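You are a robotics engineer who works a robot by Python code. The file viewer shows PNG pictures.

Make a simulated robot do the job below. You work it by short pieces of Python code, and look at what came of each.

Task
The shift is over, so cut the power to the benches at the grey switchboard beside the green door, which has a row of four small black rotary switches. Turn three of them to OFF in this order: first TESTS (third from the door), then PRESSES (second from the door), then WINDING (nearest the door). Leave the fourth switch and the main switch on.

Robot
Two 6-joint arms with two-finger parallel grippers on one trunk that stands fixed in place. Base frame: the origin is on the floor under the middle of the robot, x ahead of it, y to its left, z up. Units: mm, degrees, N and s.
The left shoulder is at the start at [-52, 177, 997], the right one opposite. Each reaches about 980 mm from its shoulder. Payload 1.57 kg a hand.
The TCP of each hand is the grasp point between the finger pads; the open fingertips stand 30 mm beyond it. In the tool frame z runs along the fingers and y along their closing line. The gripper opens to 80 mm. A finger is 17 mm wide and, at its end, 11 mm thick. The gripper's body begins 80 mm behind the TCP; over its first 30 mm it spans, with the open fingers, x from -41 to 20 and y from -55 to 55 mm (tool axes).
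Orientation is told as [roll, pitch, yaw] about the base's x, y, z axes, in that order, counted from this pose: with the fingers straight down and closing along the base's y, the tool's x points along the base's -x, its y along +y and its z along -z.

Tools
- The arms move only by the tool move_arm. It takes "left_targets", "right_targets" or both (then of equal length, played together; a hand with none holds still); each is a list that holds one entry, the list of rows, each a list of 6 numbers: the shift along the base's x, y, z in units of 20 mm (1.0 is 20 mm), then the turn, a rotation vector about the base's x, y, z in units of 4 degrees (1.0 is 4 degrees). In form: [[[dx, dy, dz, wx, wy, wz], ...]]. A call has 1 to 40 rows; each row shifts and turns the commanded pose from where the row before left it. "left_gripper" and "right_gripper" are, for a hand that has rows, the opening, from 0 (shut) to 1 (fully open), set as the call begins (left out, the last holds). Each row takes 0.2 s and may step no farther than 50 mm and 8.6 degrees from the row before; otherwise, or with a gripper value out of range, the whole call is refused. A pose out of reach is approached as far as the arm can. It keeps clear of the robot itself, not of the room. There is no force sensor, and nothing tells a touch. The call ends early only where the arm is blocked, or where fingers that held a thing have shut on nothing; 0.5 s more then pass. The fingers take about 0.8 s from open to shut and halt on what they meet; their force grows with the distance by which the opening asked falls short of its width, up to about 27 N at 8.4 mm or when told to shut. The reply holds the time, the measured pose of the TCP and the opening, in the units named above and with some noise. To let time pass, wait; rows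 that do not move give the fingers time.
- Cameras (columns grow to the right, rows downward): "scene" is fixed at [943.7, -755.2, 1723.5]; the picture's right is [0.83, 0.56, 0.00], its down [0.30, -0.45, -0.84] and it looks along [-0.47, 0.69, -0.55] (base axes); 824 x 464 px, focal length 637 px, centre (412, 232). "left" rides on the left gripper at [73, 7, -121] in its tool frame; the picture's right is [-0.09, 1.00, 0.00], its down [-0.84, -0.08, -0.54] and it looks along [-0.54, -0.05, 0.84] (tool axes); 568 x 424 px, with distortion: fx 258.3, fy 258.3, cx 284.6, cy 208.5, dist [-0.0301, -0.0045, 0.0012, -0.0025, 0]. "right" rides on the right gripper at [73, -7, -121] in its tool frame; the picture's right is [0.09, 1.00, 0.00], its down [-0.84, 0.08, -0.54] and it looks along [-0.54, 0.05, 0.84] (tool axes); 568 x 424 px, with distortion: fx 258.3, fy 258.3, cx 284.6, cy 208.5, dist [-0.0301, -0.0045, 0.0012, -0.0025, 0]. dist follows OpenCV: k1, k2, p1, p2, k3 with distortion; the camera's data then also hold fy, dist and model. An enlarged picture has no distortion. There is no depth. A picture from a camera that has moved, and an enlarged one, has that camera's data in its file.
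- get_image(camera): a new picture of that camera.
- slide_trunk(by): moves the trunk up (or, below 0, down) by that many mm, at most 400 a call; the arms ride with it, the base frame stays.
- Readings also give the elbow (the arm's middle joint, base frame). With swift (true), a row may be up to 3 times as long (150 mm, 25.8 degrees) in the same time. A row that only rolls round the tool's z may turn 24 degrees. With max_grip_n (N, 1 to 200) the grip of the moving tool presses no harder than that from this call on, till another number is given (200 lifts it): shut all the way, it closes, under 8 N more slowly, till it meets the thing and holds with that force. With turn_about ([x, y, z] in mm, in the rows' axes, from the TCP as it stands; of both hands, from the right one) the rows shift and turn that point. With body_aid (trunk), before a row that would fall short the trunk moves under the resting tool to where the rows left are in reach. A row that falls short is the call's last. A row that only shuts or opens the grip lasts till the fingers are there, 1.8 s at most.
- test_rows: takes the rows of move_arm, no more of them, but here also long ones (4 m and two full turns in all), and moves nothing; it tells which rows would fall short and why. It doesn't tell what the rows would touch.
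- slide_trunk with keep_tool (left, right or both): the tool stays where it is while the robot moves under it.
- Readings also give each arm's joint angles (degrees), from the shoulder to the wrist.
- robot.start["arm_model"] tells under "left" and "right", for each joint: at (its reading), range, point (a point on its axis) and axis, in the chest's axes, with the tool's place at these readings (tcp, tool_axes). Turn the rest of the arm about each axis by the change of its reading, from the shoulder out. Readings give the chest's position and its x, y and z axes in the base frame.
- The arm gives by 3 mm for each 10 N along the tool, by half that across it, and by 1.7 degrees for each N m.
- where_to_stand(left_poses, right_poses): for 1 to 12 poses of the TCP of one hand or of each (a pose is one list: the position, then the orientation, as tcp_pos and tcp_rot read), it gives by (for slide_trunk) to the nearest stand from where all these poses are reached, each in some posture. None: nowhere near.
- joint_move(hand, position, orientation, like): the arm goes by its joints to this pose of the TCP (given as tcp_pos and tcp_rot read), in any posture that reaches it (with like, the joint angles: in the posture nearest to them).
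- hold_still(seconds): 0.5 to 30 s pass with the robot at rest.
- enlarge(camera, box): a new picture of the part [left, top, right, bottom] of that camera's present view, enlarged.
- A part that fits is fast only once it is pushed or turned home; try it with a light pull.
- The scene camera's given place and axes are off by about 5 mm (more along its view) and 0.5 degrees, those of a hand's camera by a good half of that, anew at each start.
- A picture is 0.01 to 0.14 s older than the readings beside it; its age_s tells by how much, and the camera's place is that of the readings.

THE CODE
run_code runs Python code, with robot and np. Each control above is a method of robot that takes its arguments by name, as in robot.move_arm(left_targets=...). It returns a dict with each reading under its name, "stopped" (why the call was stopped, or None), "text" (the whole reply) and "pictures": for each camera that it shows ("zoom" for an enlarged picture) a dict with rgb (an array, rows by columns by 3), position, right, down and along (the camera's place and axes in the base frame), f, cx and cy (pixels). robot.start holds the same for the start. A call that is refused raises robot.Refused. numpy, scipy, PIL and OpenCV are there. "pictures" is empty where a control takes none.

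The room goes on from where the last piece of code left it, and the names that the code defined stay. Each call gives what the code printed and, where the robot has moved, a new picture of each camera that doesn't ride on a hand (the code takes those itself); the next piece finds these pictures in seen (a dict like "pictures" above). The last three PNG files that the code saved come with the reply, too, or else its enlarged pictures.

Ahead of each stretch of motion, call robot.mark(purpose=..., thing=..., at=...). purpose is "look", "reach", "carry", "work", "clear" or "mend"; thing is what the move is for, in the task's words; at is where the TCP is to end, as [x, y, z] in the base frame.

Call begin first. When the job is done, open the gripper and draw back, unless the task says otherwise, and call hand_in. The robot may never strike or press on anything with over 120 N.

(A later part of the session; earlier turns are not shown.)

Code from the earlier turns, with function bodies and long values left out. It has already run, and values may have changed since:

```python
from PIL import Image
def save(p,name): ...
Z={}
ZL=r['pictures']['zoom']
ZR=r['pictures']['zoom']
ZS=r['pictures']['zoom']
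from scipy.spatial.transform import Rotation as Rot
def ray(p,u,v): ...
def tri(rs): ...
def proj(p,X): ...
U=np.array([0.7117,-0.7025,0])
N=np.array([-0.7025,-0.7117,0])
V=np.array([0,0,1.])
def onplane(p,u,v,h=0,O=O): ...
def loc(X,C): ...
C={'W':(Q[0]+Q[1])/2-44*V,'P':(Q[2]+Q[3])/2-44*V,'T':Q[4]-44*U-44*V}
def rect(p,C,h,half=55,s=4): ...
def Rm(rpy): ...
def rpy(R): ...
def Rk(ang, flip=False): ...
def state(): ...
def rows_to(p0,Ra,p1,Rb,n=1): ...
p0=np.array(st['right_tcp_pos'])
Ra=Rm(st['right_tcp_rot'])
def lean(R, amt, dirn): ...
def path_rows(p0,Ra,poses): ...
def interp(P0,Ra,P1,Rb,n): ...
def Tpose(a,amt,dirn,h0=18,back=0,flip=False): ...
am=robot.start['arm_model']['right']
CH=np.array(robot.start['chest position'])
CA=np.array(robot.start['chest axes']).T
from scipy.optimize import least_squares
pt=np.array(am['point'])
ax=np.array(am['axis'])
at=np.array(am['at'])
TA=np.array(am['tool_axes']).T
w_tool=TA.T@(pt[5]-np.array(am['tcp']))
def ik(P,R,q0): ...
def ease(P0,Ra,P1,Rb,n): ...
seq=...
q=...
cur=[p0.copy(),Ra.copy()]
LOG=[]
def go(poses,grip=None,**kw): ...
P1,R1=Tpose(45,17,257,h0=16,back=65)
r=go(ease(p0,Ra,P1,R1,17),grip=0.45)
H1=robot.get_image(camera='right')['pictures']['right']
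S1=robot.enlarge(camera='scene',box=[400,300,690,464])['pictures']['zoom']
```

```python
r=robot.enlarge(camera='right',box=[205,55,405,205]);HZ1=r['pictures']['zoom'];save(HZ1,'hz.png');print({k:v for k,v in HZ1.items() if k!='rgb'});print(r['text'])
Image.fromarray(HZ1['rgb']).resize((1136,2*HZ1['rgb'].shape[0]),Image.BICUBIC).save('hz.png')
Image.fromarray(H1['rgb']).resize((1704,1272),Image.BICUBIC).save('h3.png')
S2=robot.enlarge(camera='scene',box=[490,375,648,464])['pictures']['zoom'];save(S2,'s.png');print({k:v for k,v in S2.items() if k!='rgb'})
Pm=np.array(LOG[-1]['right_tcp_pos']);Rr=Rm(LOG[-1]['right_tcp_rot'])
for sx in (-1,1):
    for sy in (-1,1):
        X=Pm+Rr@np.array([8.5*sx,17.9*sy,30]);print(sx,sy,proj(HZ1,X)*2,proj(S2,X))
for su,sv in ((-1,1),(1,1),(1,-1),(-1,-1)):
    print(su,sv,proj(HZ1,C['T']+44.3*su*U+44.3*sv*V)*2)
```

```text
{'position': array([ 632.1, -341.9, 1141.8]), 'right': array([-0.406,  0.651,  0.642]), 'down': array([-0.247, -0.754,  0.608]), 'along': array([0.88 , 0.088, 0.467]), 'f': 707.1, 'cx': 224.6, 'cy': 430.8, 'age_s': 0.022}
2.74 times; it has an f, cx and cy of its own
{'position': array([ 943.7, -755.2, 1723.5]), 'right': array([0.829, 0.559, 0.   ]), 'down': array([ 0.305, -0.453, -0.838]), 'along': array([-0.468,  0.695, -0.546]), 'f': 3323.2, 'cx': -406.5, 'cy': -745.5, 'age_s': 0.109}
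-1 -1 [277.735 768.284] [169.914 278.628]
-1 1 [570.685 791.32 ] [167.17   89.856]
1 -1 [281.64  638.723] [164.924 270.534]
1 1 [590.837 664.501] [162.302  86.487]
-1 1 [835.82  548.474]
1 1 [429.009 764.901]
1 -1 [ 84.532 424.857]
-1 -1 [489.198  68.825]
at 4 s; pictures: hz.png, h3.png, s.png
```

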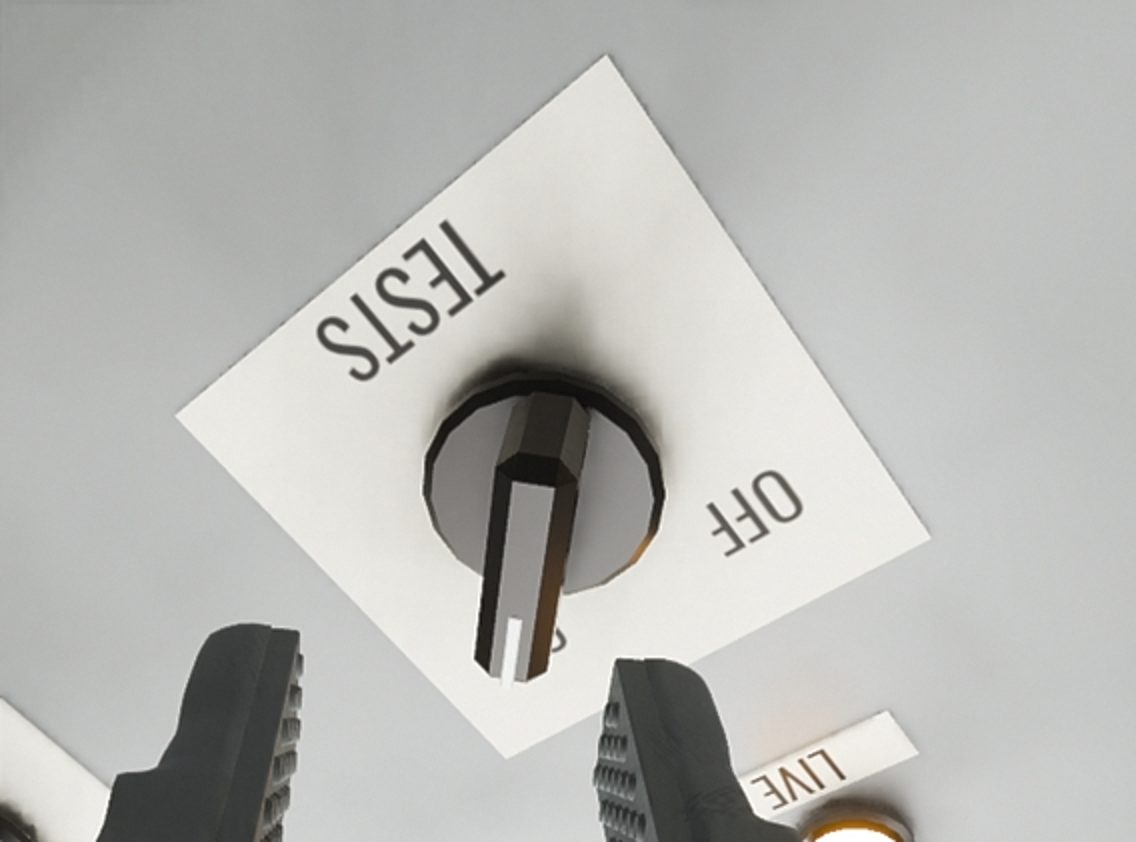

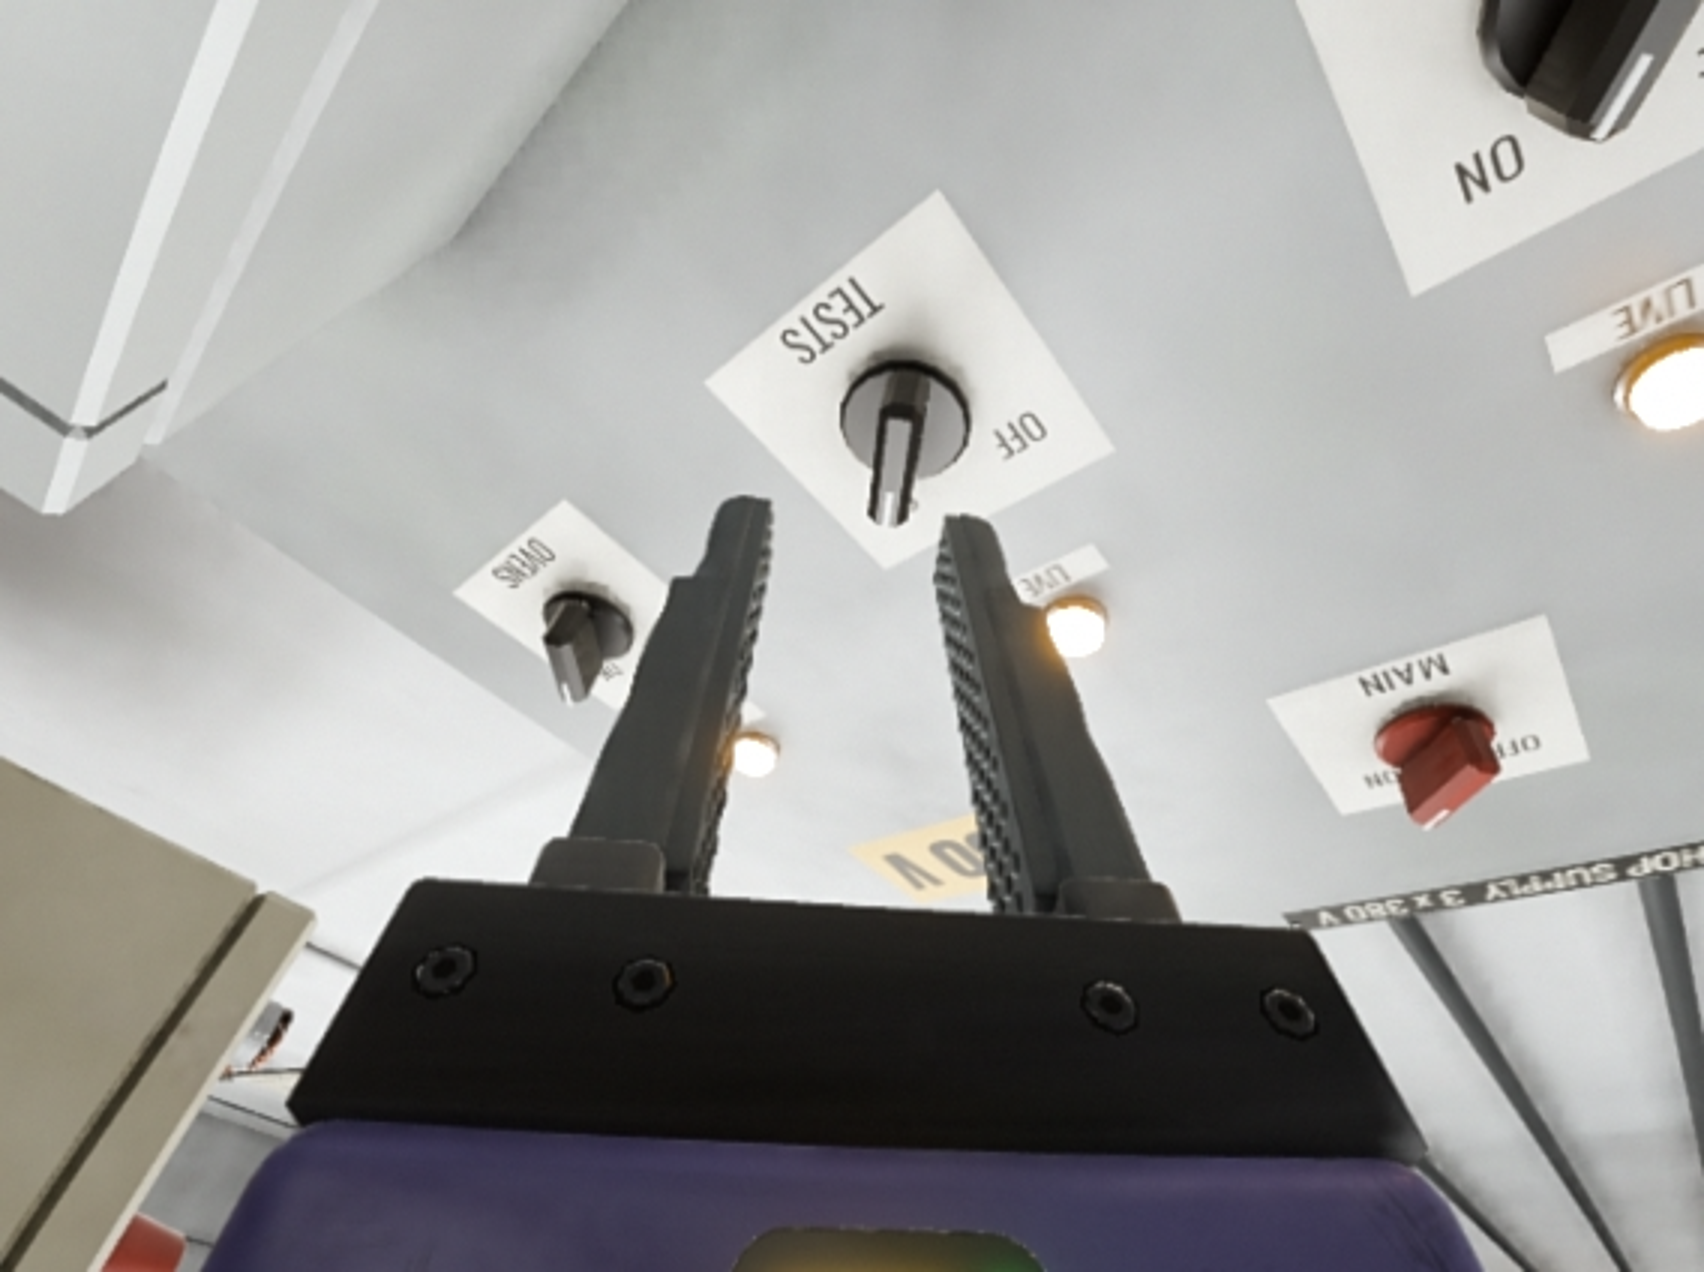

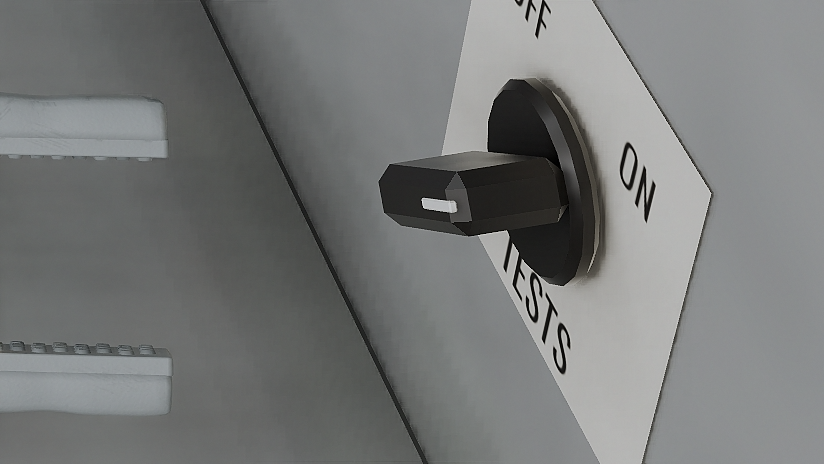

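```python
print({k:v for k,v in S1.items() if k!='rgb'})
def h2(u,v): return ((u+.5)/2-.5,(v+.5)/2-.5)
def h3(u,v): return ((u+.5)/3-.5,(v+.5)/3-.5)
IDX=dict(W=-2,P=-1,T=0,O=1)
PmA,RrA=Pm.copy(),Rr.copy()
obs=[('s',Z['W'],(399,37),('W',-1,1)),('s',Z['W'],(498,197),('W',1,1)),('s',Z['W'],(379,293),('W',-1,-1)),('s',ZS,(428,433),('W',1,-1)),
('s',Z['P'],(390,9),('P',-1,1)),('s',Z['P'],(512,207),('P',1,1)),('s',S1,(421,162),('P',1,-1)),('s',S1,(529,133),('T',-1,1)),('s',Z['T'],(541,261),('T',1,1)),('s',S2,(711,193),('T',1,1)),
('r',HZ1,h2(607,54),('T',-1,-1)),('r',HZ1,h2(175,415),('T',1,-1)),('r',HZ1,h2(507,759),('T',1,1)),('r',HZ1,h2(931,538),('T',-1,1)),
('r',H1,h3(1413,297),('P',1,1)),('r',H1,h3(564,499),('O',-1,-1)),('r',H1,h3(453,593),('O',1,-1)),
('r',ZR,(202,45),('W',-1,-1)),('r',ZR,(307,189),('W',-1,1)),('l',ZL,(319,188),('W',-1,-1)),
('s',S2,(167,158),('F',PmA,RrA,-1,1,35.8)),('s',S2,(170,357),('F',PmA,RrA,-1,-1,35.8)),
('r',HZ1,h2(299,631),('F',PmA,RrA,1,-1,35.8)),('r',HZ1,h2(616,659),('F',PmA,RrA,1,1,35.8))]
def board(x):
    a=np.radians(x[3]);Uu=np.array([np.cos(a),np.sin(a),0]);Nn=np.array([np.sin(a),-np.cos(a),0]);return Uu,Nn
def camfix(x,c,p):
    i=6+6*'srl'.index(c);M=np.stack([p['right'],p['down'],p['along']],1)
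    M2=M@Rot.from_rotvec(x[i+3:i+6],degrees=True).as_matrix()
    q=dict(p);q['position']=p['position']+M@x[i:i+3];q['right'],q['down'],q['along']=M2.T;return q
def res(x,verbose=False):
    Uu,Nn=board(x);out=[]
    for c,p,uv,w in obs:
        if w[0]=='F': X=w[1]+w[2]@np.array([w[3]*x[24],w[4]*(w[5]/2+x[25]),30]);sig=0.6
        else: X=x[:3]+Uu*(IDX[w[0]]*x[4]+w[1]*x[5]/2)+V*w[2]*x[5]/2;sig=0.35
        q=camfix(x,c,p);o,d=ray(q,*uv);D=X-o;e=D-d*(D@d)
        if c!='s':sig=max(sig,np.linalg.norm(D)*0.002)
        if verbose:print(c,w[0],e.round(2))
        out+=list(e/sig)
    out+=list(x[6:12]/[5,5,8,.5,.5,.5])+list(x[12:18]/[3,3,4,.3,.3,.3])+list(x[18:24]/[3,3,4,.3,.3,.3])+[(x[24]-8.5)/1,(x[25]-1)/1]
    return np.array(out)
x0=np.r_[C['T'],-44.6,168,88.5,np.zeros(18),8.5,1]
sol=least_squares(res,x0);X_=sol.x;res(X_,True)
print(X_,sol.cost);print(np.sqrt(np.diag(np.linalg.inv(sol.jac.T@sol.jac))))
```

```text
{'position': array([ 943.7, -755.2, 1723.5]), 'right': array([0.829, 0.559, 0.   ]), 'down': array([ 0.305, -0.453, -0.838]), 'along': array([-0.468,  0.695, -0.546]), 'f': 1803.4, 'cx': 35.7, 'cy': -192.4, 'age_s': 0.109}
s W [-0.07  0.05  0.14]
s W [ 0.14 -0.01 -0.1 ]
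s W [ 0.25 -0.21 -0.45]
s W [-0.07  0.14  0.21]
s P [-0.26  0.04  0.19]
s P [ 0.25 -0.06 -0.17]
s P [-0.28  0.14  0.24]
s T [-0.23 -0.02  0.04]
s T [ 0.17 -0.04 -0.06]
s T [ 0.17 -0.07 -0.09]
r T [ 0.01 -0.03  0.05]
r T [-0.    0.    0.01]
r T [ 0.12  0.05 -0.25]
r T [-0.01  0.04 -0.02]
r P [-0.15  0.06  0.08]
r O [-0.03 -0.    0.23]
r O [-0.03 -0.1   0.07]
r W [-0.05  0.32  0.29]
r W [ 0.03 -0.17 -0.23]
l W [-0.07 -0.09 -0.07]
s F [-0.2   0.09  0.15]
s F [-0.04  0.07  0.06]
r F [ 0.05 -0.15 -0.1 ]
r F [ 0.11 -0.06 -0.16]
[ 845.138 -265.278 1220.388  -45.061  168.888   89.242   -0.014   -7.713
    8.16     0.358    0.186    0.128   -2.563    0.995   -1.994   -0.023
    0.132   -0.067   -1.236   -1.189    0.53     0.087   -0.085    0.023
    8.588    0.683] 7.50068014996888
[0.534 0.772 0.824 0.206 0.516 0.299 2.227 2.019 2.537 0.116 0.187 0.171
 0.604 1.1   0.99  0.236 0.145 0.133 2.043 2.087 3.871 0.255 0.259 0.297
 0.912 0.297]
at 4 s; pictures: none, as the robot has not moved
```

```python
def apply(X_):
    global U,N,C
    U,N=board(X_);C={n:X_[:3]+U*IDX[n]*X_[4] for n in IDX}
apply(X_)
Xm,e=tri([ray(camfix(X_,'r',HZ1),*h2(514,619)),ray(camfix(X_,'s',S2),423,203)]);print('mark inner end',loc(Xm,C['T']),e)
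for uv in [(512,483),(555,486),(497,472),(579,478)]:
    print(loc(onplane(camfix(X_,'r',HZ1),*h2(*uv),h=31 if uv[1]>480 else 28,O=C['T']),C['T']))
off=np.array(LOG[-1]['right_tcp_pos'])-cur[0]
cur[0]=cur[0]+0.8*off
P2,R2=Tpose(45,16,257,h0=16)
# let the tool axis cross the knob's axis at the middle of the gripped part (h=23)
def Tp(a,back=0,amt=16,dirn=257):
    R=lean(Rk(a),amt,dirn);return C['T']+23*N-(22.5+back)*R[:,2],R
print(ik(*Tp(45),q))
def smooth(way,n):
    # way: list of poses; rounded corners (Bezier on positions), eased timing
    from math import comb
    v=np.minimum(1,np.minimum(np.arange(1,n+1),np.arange(n,0,-1))/max(1,min(3,n/3)));s=np.cumsum(v)/v.sum()
    m=len(way)-1;R00=way[0][1]
    Ps=np.array([w[0] for w in way]);Ws=np.array([Rot.from_matrix(w[1]@R00.T).as_rotvec() for w in way])
    out=[]
    for t in s:
        b=np.array([comb(m,i)*t**i*(1-t)**(m-i) for i in range(m+1)])
        out.append((b@Ps,Rot.from_rotvec(b@Ws).as_matrix()@R00))
    return out
poses=smooth([tuple(cur),Tp(45,35),Tp(45,0)],7)
print(robot.test_rows(right_targets=[path_rows(cur[0],cur[1],poses+[Tp(a) for a in (15,-15,-52)])])['text'])
if abs(loc(Xm,C['T'])[2]-31.5)<2.5:
    robot.mark(purpose='reach',thing='TESTS switch',at=[float(x) for x in Tp(45)[0]])
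    r=go(poses)
    HZ2=robot.enlarge(camera='right',box=[185,90,405,255])['pictures']['zoom'];Image.fromarray(HZ2['rgb']).resize((1136,2*HZ2['rgb'].shape[0]),Image.BICUBIC).save('hz.png')
    S3=robot.enlarge(camera='scene',box=[490,365,666,464])['pictures']['zoom'];save(S3,'s.png')
```

```text
mark inner end [ 4.41   4.257 31.748] [0.1, 0.1]
[ -9.415 -13.89   31.   ]
[-14.156 -10.038  31.   ]
[ -7.276 -15.371  28.   ]
[-16.378  -7.904  28.   ]
(np.float64(19.319198588622868), np.float64(645.2076501881734), array([103.729,  49.947, -57.387]))
every row is in reach
stopped None t 5.7 pos [ 807.7 -293.6 1220.1] err [-1.579 -1.076  1.107] roterr(tool) [ 0.007 -0.012 -0.197] open 35.8 [19.5, 50.9, 0.0, 74.7, 103.7, 50.1, -57.5] [-81.3, -1.1, 1002.0]
at 6 s; pictures: scene, hz.png, s.png
```

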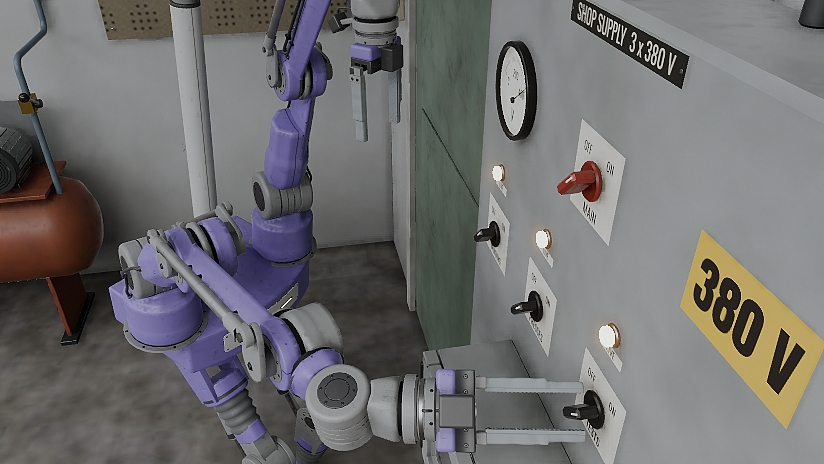

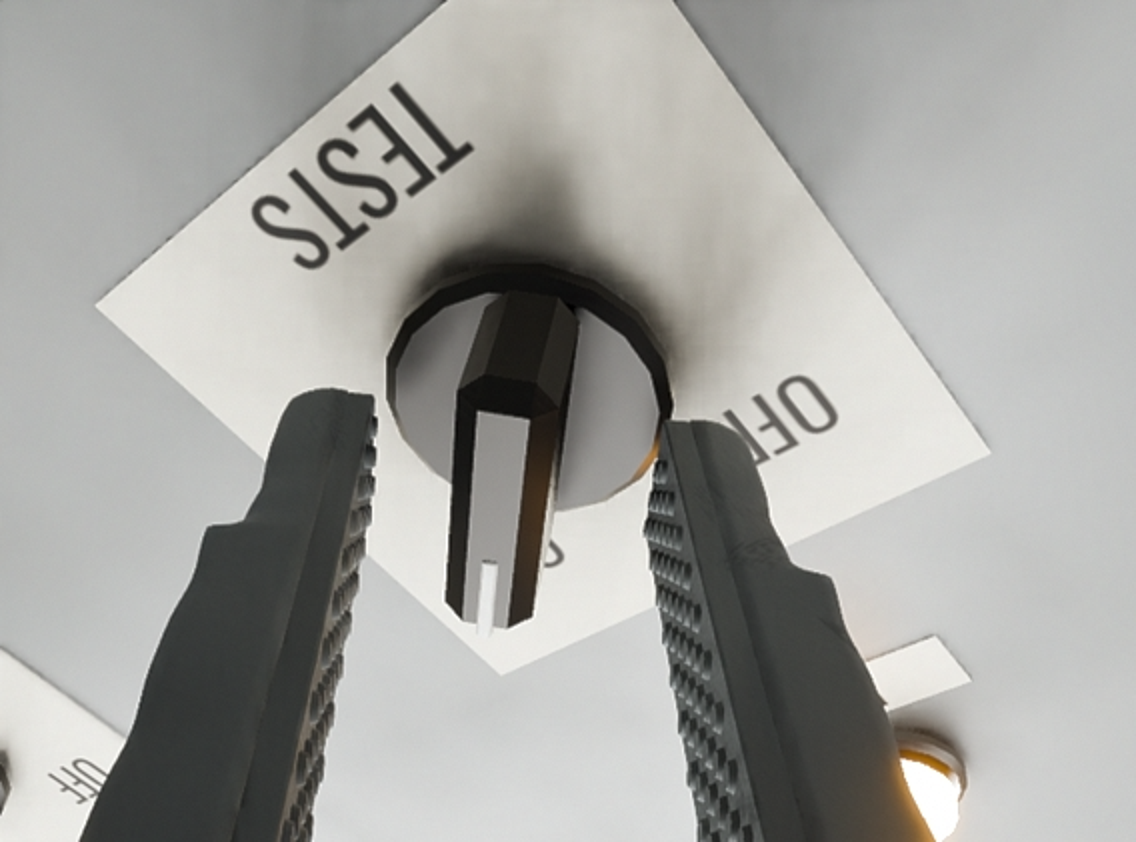

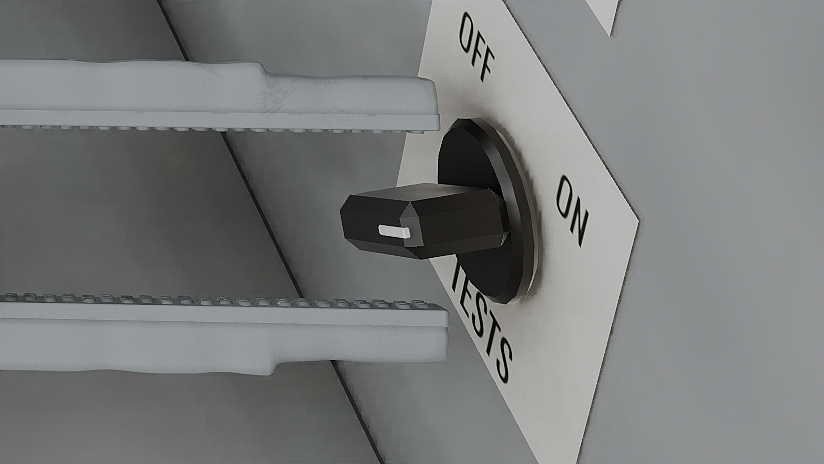

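```python
PmB,RrB=np.array(LOG[-1]['right_tcp_pos']),Rm(LOG[-1]['right_tcp_rot'])
obs+=[('r',HZ2,h2(95,305),('T',1,-1)),('r',HZ2,h2(500,675),('T',1,1)),('r',HZ2,h2(991,453),('T',-1,1)),
('s',S3,(439,130),('F',PmB,RrB,-1,1,35.8)),('s',S3,(447,310),('F',PmB,RrB,-1,-1,35.8))]
sol=least_squares(res,X_);X_=sol.x;print(X_[:6],sol.cost);apply(X_)
cur[0]=PmB.copy()
robot.mark(purpose='work',thing='TESTS switch',at=[float(x) for x in Tp(45,-1)[0]])
r=go([Tp(45,-1)]*4,grip=0.0)
if 7<r['right_opening']<16 and not r['stopped']:
    angs=45-91*np.cumsum([1,2,3,3,3,3,3,3,3,3,3,2,1])/33
    r=go([Tp(a,-1) for a in angs])
def look(box=[490,320,746,464]):
    H=robot.enlarge(camera='right',box=[165,60,425,255])['pictures']['zoom'];Image.fromarray(H['rgb']).resize((1136,2*H['rgb'].shape[0]),Image.BICUBIC).save('hz.png')
    S=robot.enlarge(camera='scene',box=box)['pictures']['zoom'];save(S,'s.png');return H,S
H,S=look()
```

```text
[ 845.342 -267.118 1221.159  -45.401  168.264   88.874] 29.630073354158057
stopped None t 6.5 pos [ 810.3 -292.9 1219. ] err [ 0.105  0.767 -0.826] roterr(tool) [-0.63   0.213  0.024] open 14.3 [19.5, 52.3, 0.0, 73.9, 104.0, 50.5, -57.7] [-81.6, -0.9, 1002.0]
stopped None t 9.6 pos [ 808.1 -293.8 1219.9] err [-2.095 -0.133  0.074] roterr(tool) [-1.057 -0.534  0.667] open 15.8 [19.6, 52.3, 0.0, 73.4, 103.1, 50.8, -147.4] [-81.9, -0.7, 1002.0]
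at 10 s; pictures: scene, hz.png, s.png
```

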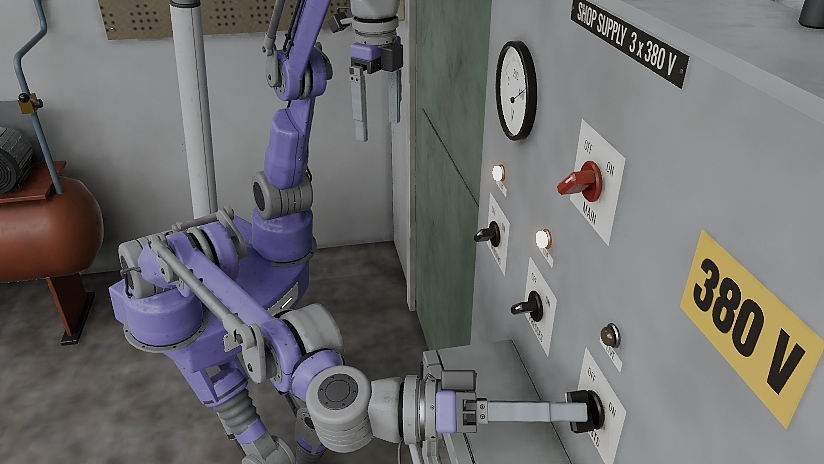

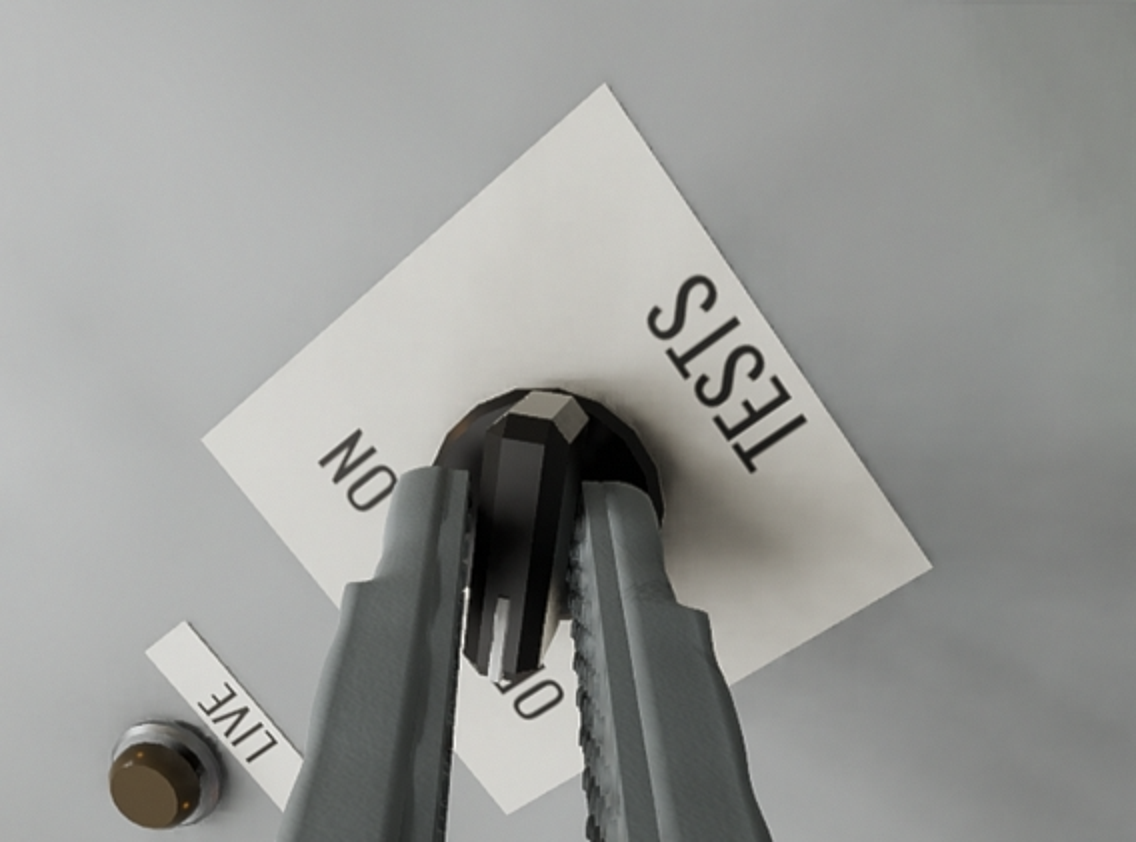

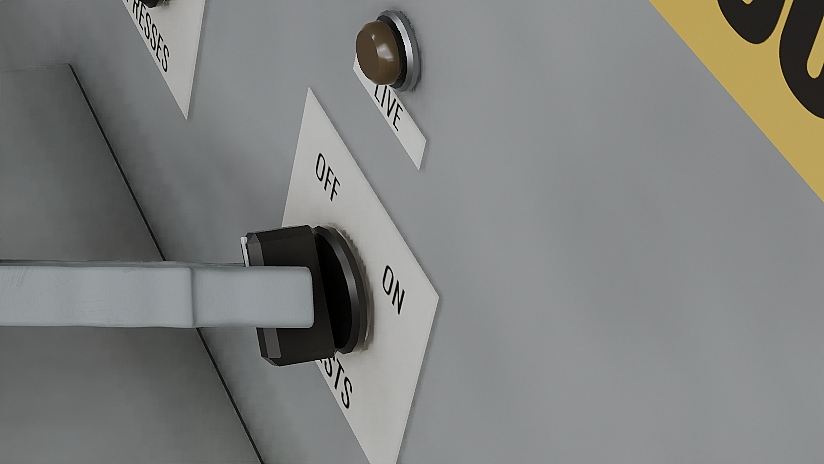

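```python
def angle(H,n,a,b):
    q=camfix(X_,'r',H);A=loc(onplane(q,*h2(*a),h=31.3,O=C[n]),C[n]);B=loc(onplane(q,*h2(*b),h=31.3,O=C[n]),C[n]);d=B-A
    return np.degrees(np.arctan2(d[0],d[1])),(A+B)/2
print(angle(H,'T',(521,443),(500,672)))
K=lambda n,a,h:(C[n]+h*N,Rk(a))
aT=-46
out=[Tp(aT,-1)]*2+[Tp(aT,b) for b in (3,13,28)]
def bez(way,n,v):
    from math import comb
    s=np.cumsum(v)/np.sum(v);m=len(way)-1;R00=way[0][1]
    Ps=np.array([w[0] for w in way]);Ws=np.array([Rot.from_matrix(w[1]@R00.T).as_rotvec() for w in way])
    o=[]
    for t in s:
        b=np.array([comb(m,i)*t**i*(1-t)**(m-i) for i in range(m+1)])
        o.append((b@Ps,Rot.from_rotvec(t*Ws[-1]).as_matrix()@R00))
    return o
sw=bez([out[-1],Tp(aT,75),K('P',45,125),K('P',45,78)],14,[2]+[3]*11+[2,1])
for P,R in out+sw: print(loc(P+30*R[:,2],C['P']).round(),loc(P+R@np.array([73,-7,-121.]),C['P']).round())
rows=np.array(path_rows(cur[0],cur[1],out+sw));print(np.linalg.norm(rows[:,:3],axis=1).max()*20,np.linalg.norm(rows[:,3:],axis=1).max()*4)
tr=robot.test_rows(right_targets=[rows.tolist()])['text'];print(tr)
if tr.startswith('every') and abs(angle(H,'T',(521,443),(500,672))[0]+45)<4:
    robot.mark(purpose='clear',thing='TESTS switch',at=[float(x) for x in out[-1][0]])
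    r=go(out,grip=0.45)
    if not r['stopped']:
        robot.mark(purpose='reach',thing='PRESSES switch',at=[float(x) for x in K('P',45,43)[0]])
        r=go(sw)
    H,S=look([400,260,762,464])
```

```text
(np.float64(-46.41311454268189), array([-2.732,  1.892, 31.3  ]))
[171.   1.  15.] [186. -55. 173.]
[171.   1.  15.] [186. -55. 173.]
[169.   0.  19.] [185. -55. 176.]
[167.  -0.  28.] [182. -56. 186.]
[163.  -1.  43.] [178. -57. 200.]
[159.  -2.  49.] [172. -60. 206.]
[151.  -3.  58.] [159. -64. 214.]
[139.  -4.  66.] [143. -68. 221.]
[124.  -4.  72.] [123. -70. 226.]
[107.  -4.  76.] [101. -72. 229.]
[89. -4. 79.] [ 78. -72. 231.]
[71. -3. 80.] [ 54. -72. 232.]
[53. -3. 79.] [ 31. -71. 231.]
[37. -2. 77.] [  9. -70. 228.]
[22. -2. 72.] [-11. -67. 223.]
[11. -1. 66.] [-27. -64. 217.]
[ 3. -0. 58.] [-39. -61. 209.]
[ 0. -0. 52.] [-45. -58. 203.]
[-0.  0. 48.] [-47. -57. 199.]
17.613369806113607 7.270327557691971
every row is in reach
stopped None t 11.5 pos [ 785.1 -307.6 1216.9] err [ 0.222  0.094 -1.128] roterr(tool) [-0.155  0.126  0.01 ] open 35.7 [21.2, 45.0, 0.0, 80.6, 103.2, 51.5, -147.7] [-81.4, -1.1, 1002.0]
stopped None t 14.7 pos [ 672.4 -200.3 1218.7] err [ 0.742  1.774 -2.459] roterr(tool) [ 0.099  0.001 -0.   ] open 35.7 [18.6, 25.0, 0.0, 92.1, 96.2, 63.6, -53.3] [-81.4, -1.1, 1002.0]
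at 15 s; pictures: scene, hz.png, s.png
```

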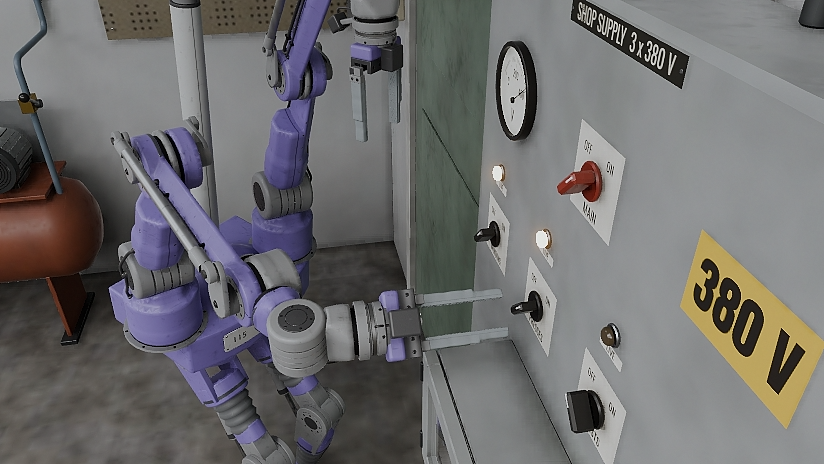

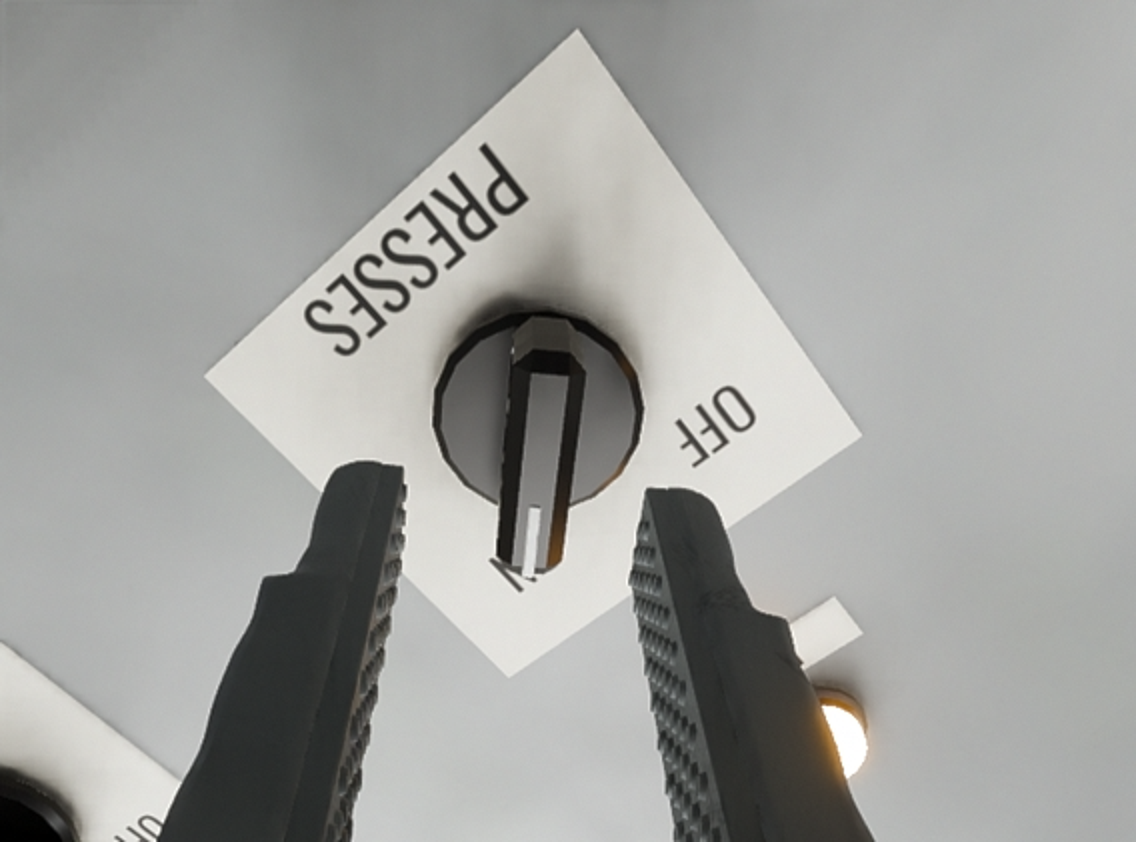

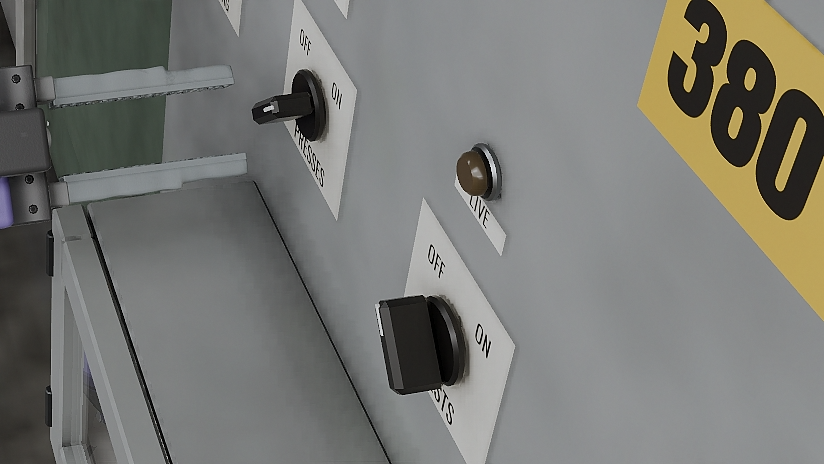

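```python
obs=obs[:24];sol=least_squares(res,X_);X_=sol.x;apply(X_);print(X_[:6])
def relknob(H,n,corn):
    q=camfix(X_,'r',H)
    def f(c):
        o_=[]
        for (su,sv),uv in corn.items():
            o,d=ray(q,*h2(*uv));D=c+U*su*X_[5]/2+V*sv*X_[5]/2-o;o_+=list(D-d*(D@d))
        return o_
    s=least_squares(f,C[n]);
    tcp=H['position']-Rm(LOG[-1]['right_tcp_rot'])@camtool
    return s.x,s.cost,tcp
camtool=RrA.T@(HZ1['position']-PmA);print(camtool)
cP,cost,tcp=relknob(H,'P',{(-1,-1):(577,28),(1,-1):(204,376),(1,1):(509,678),(-1,1):(862,435)})
print(cP,cost,C['P'],tcp,LOG[-1]['right_tcp_pos'],loc(tcp,cP),cur[0])
q=camfix(X_,'s',S);Rr=Rm(LOG[-1]['right_tcp_rot'])
print([proj(q,tcp+Rr@np.array([-8.5,sy*18.6,30])) for sy in (1,-1)])
print(angle(H,'P',(549,375),(529,570)))
```

```text
[ 845.138 -265.278 1220.388  -45.061  168.888   89.242]
[  75.864   -5.228 -120.453]
[ 726.306 -147.558 1221.202] 0.029954811528577974 [ 725.843 -145.729 1220.388] [ 674.347 -203.787 1220.892] [672.4, -200.3, 1218.7] [ 3.1   -0.31  76.496] [ 671.658 -202.074 1221.159]
[array([234.628,  83.759]), array([245.887, 153.367])]
(np.float64(44.59061679559584), array([ 2.4 ,  1.56, 31.3 ]))
at 15 s; pictures: none, as the robot has not moved
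```

```python
r=robot.get_image(camera='right');print(r['text'],r['pictures']['right']['position'])
print(Rm(robot.start['right_tcp_rot']).T@(ZR['position']-p0),RrB.T@(HZ2['position']-PmB))
camtool=np.array([73,-7,-121.])
PA=HZ1['position']-RrA@camtool;PB=HZ2['position']-RrB@camtool;RrC=Rm(LOG[-1]['right_tcp_rot']);PC=H['position']-RrC@camtool
print(PA,P1,PB,PC,cur[0])
HP=H;SP=S
obs=obs[:20]+[('s',S2,(167,158),('F',PA,RrA,-1,1,35.8)),('s',S2,(170,357),('F',PA,RrA,-1,-1,35.8)),
('r',HZ1,h2(299,631),('F',PA,RrA,1,-1,35.8)),('r',HZ1,h2(616,659),('F',PA,RrA,1,1,35.8)),
('r',HZ2,h2(95,305),('T',1,-1)),('r',HZ2,h2(500,675),('T',1,1)),('r',HZ2,h2(991,453),('T',-1,1)),
('s',S3,(439,130),('F',PB,RrB,-1,1,35.8)),('s',S3,(447,310),('F',PB,RrB,-1,-1,35.8))]
obs+=[('r',HP,h2(*uv),('P',)+k) for k,uv in {(-1,-1):(577,28),(1,-1):(204,376),(1,1):(509,678),(-1,1):(862,435)}.items()]
sol=least_squares(res,X_);X_=sol.x;apply(X_);print(X_,sol.cost,C)
cP,cost,tcp=relknob(H,'P',{(-1,-1):(577,28),(1,-1):(204,376),(1,1):(509,678),(-1,1):(862,435)})
print(cP,cost,loc(tcp,cP),loc(cur[0],C['P']))
```

```text
taken [ 553.4 -252.7 1163.7]
[  72.976   -6.4   -121.555] [  74.084   -5.631 -120.651]
[ 757.445 -326.836 1205.68 ] [ 756.504 -331.624 1206.609] [ 807.143 -291.925 1220.331] [ 672.437 -201.067 1220.119] [ 671.658 -202.074 1221.159]
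[ 844.474 -264.497 1221.106  -45.086  168.312   88.883    1.23    -7.866
   11.726    0.391    0.16     0.182    0.207   -3.382   -1.252   -0.756
   -0.141    0.008   -1.241   -0.636    0.272    0.046   -0.085    0.023
    8.108    0.6  ] 37.3401702468564 {'W': array([ 606.804,  -26.109, 1221.106]), 'P': array([ 725.639, -145.303, 1221.106]), 'T': array([ 844.474, -264.497, 1221.106]), 'O': array([ 963.309, -383.691, 1221.106])}
[ 725.433 -145.519 1221.511] 0.20455763138043245 [ 1.921 -1.392 76.749] [ 2.091  0.054 78.311]
at 15 s; pictures: none, as the robot has not moved
```

```python
def avgcam(n=16):
    ps=[robot.get_image(camera='right')['pictures']['right'] for _ in range(n)]
    print('std',np.std([p['position'] for p in ps],0))
    return {k:np.mean([p[k] for p in ps],0) for k in ('position','right','down','along')}
a=avgcam();print(a['position']-cur[1]@camtool-cur[0])
Mt=cur[1].T@np.stack([a['right'],a['down'],a['along']],1);print(Mt)
def cmdcam(p,P,R):
    q=dict(p);q['position']=P+R@camtool;q['right'],q['down'],q['along']=(R@Mt).T;return q
sh=np.array([0.02,0.22,0.94])
PA=P1+sh;RA=R1
PB=PmB;RB=R2   # the commanded pose at B, in the present reckoning
PC,RC=cur[0].copy(),cur[1].copy()
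rep={id(HZ1):cmdcam(HZ1,PA,RA),id(H1):cmdcam(H1,PA,RA),id(HZ2):cmdcam(HZ2,PB,RB),id(HP):cmdcam(HP,PC,RC)}
new=[]
for i,(c,p,uv,w) in enumerate(obs):
    if w[0]=='F': w=('F',)+((PA,RA) if i<24 else (PB,RB))+w[3:]
    new.append((c,rep.get(id(p),p),uv,w))
obs=new+[('r',rep[id(HP)],h2(403,466),('F',PC,RC,1,-1,35.8)),('r',rep[id(HP)],h2(647,488),('F',PC,RC,1,1,35.8)),('s',SP,(233,84),('F',PC,RC,-1,1,35.8))]
sol=least_squares(res,X_);X_=sol.x;apply(X_);print(X_,sol.cost,C)
cP,cost,_=relknob(rep[id(HP)],'P',{(-1,-1):(577,28),(1,-1):(204,376),(1,1):(509,678),(-1,1):(862,435)})
print(cP,cost,loc(cur[0],cP))
```

```text
std [0. 0. 0.]
[ 0.667  1.104 -0.891]
[[ 0.089 -0.838 -0.539]
 [ 0.996  0.076  0.047]
 [ 0.001 -0.541  0.841]]
[ 844.82  -266.675 1221.689  -45.088  171.379   90.519   -2.6    -10.641
   -2.017    0.391    0.129    0.245   -0.063    0.052   -5.38     0.208
    0.182   -0.3      0.207   -2.665    1.239    0.194    0.015   -0.002
    7.622    0.982] 36.328302502577344 {'W': array([ 602.827,  -23.935, 1221.689]), 'P': array([ 723.824, -145.305, 1221.689]), 'T': array([ 844.82 , -266.675, 1221.689]), 'O': array([ 965.816, -388.045, 1221.689])}
[ 723.883 -145.497 1221.906] 0.17569408003535436 [ 3.196 -0.747 76.931]
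at 15 s; pictures: none, as the robot has not moved
```

```python
C['P']=cur[0]-2.5*U+0.9*V-76.8*N
C['W']=C['P']-169.8*U
def turn(n):
    robot.mark(purpose='reach',thing={'P':'PRESSES','W':'WINDING'}[n]+' switch',at=[float(x) for x in K(n,45,43)[0]])
    r=go(smooth([tuple(cur),K(n,45,60),K(n,45,43)],5))
    if r['stopped']:return r
    robot.mark(purpose='work',thing={'P':'PRESSES','W':'WINDING'}[n]+' switch',at=[float(x) for x in K(n,45,43)[0]])
    r=go([K(n,45,43)],grip=0.0)
    if 7<r['right_opening']<16 and not r['stopped']:
        angs=45-90.5*np.cumsum([1,2,3,3,3,3,3,3,3,3,3,2,1])/33
        r=go([K(n,a,43) for a in angs])
    return r
r=turn('P')
H,S=look([400,210,762,414])
```

```text
stopped None t 15.9 pos [ 694.7 -176.3 1219.7] err [ 0.87   0.141 -2.359] roterr(tool) [-0.204  0.204  0.1  ] open 35.7 [15.7, 27.7, 0.0, 90.2, 96.3, 61.2, -53.6] [-81.3, -1.0, 1002.0]
stopped None t 16.7 pos [ 695.  -176.2 1220.8] err [ 1.17   0.241 -1.259] roterr(tool) [-0.033  0.133 -0.1  ] open 11.7 [15.7, 27.7, 0.0, 90.1, 96.4, 61.2, -53.6] [-81.5, -1.0, 1002.0]
stopped None t 19.7 pos [ 693.  -176.1 1221.4] err [-0.83   0.341 -0.659] roterr(tool) [-0.221  0.078  0.4  ] open 11.7 [15.6, 27.4, 0.0, 90.2, 96.3, 61.0, -143.8] [-81.7, -0.8, 1002.0]
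at 20 s; pictures: scene, hz.png, s.png
```

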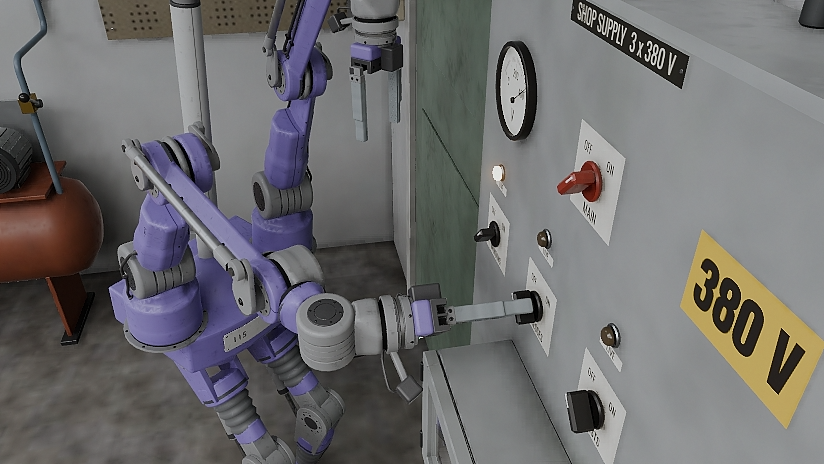

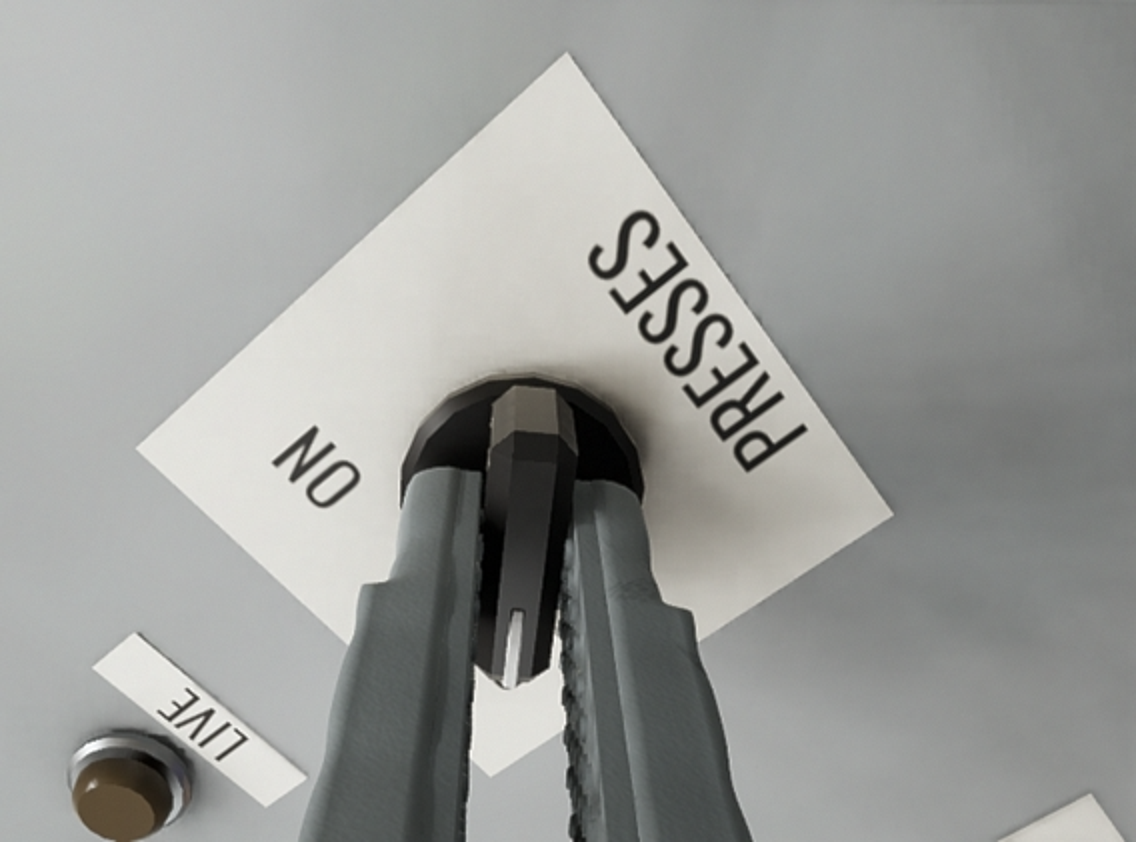

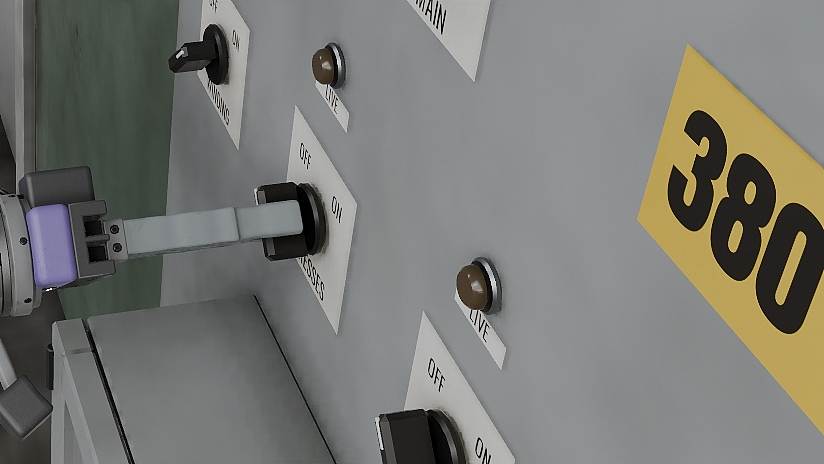

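```python
print(angle(H,'P',(534,461),(512,683)))
aP=-45.5
out=[K('P',aP,h) for h in (43,43,47,57,71)]
sw=bez([out[-1],K('P',aP,115),K('W',45,122),K('W',45,78)],14,[2]+[3]*11+[2,1])
tr=robot.test_rows(right_targets=[path_rows(cur[0],cur[1],out+sw)])['text'];print(tr)
if tr.startswith('every'):
    robot.mark(purpose='clear',thing='PRESSES switch',at=[float(x) for x in out[-1][0]])
    r=go(out,grip=0.45)
    if not r['stopped']:
        robot.mark(purpose='reach',thing='WINDING switch',at=[float(x) for x in K('W',45,43)[0]])
        r=go(sw)
    H,S=look([360,150,722,354])
```

```text
(np.float64(-45.81316439546029), array([-1.944, -2.635, 31.3  ]))
every row is in reach
stopped None t 21.7 pos [ 675.3 -196.1 1221.1] err [ 1.3    0.109 -0.959] roterr(tool) [-0.222  0.08  -0.2  ] open 35.8 [18.1, 25.4, 0.0, 91.4, 96.0, 63.5, -143.9] [-81.3, -1.1, 1002.0]
stopped None t 24.8 pos [ 549.2  -79.9 1220.4] err [ 0.038  0.999 -1.659] roterr(tool) [ 0.208 -0.008  0.1  ] open 35.8 [8.2, 0.7, 0.0, 100.9, 96.8, 53.6, -54.6] [-81.4, -1.1, 1002.0]
at 25 s; pictures: scene, hz.png, s.png
```

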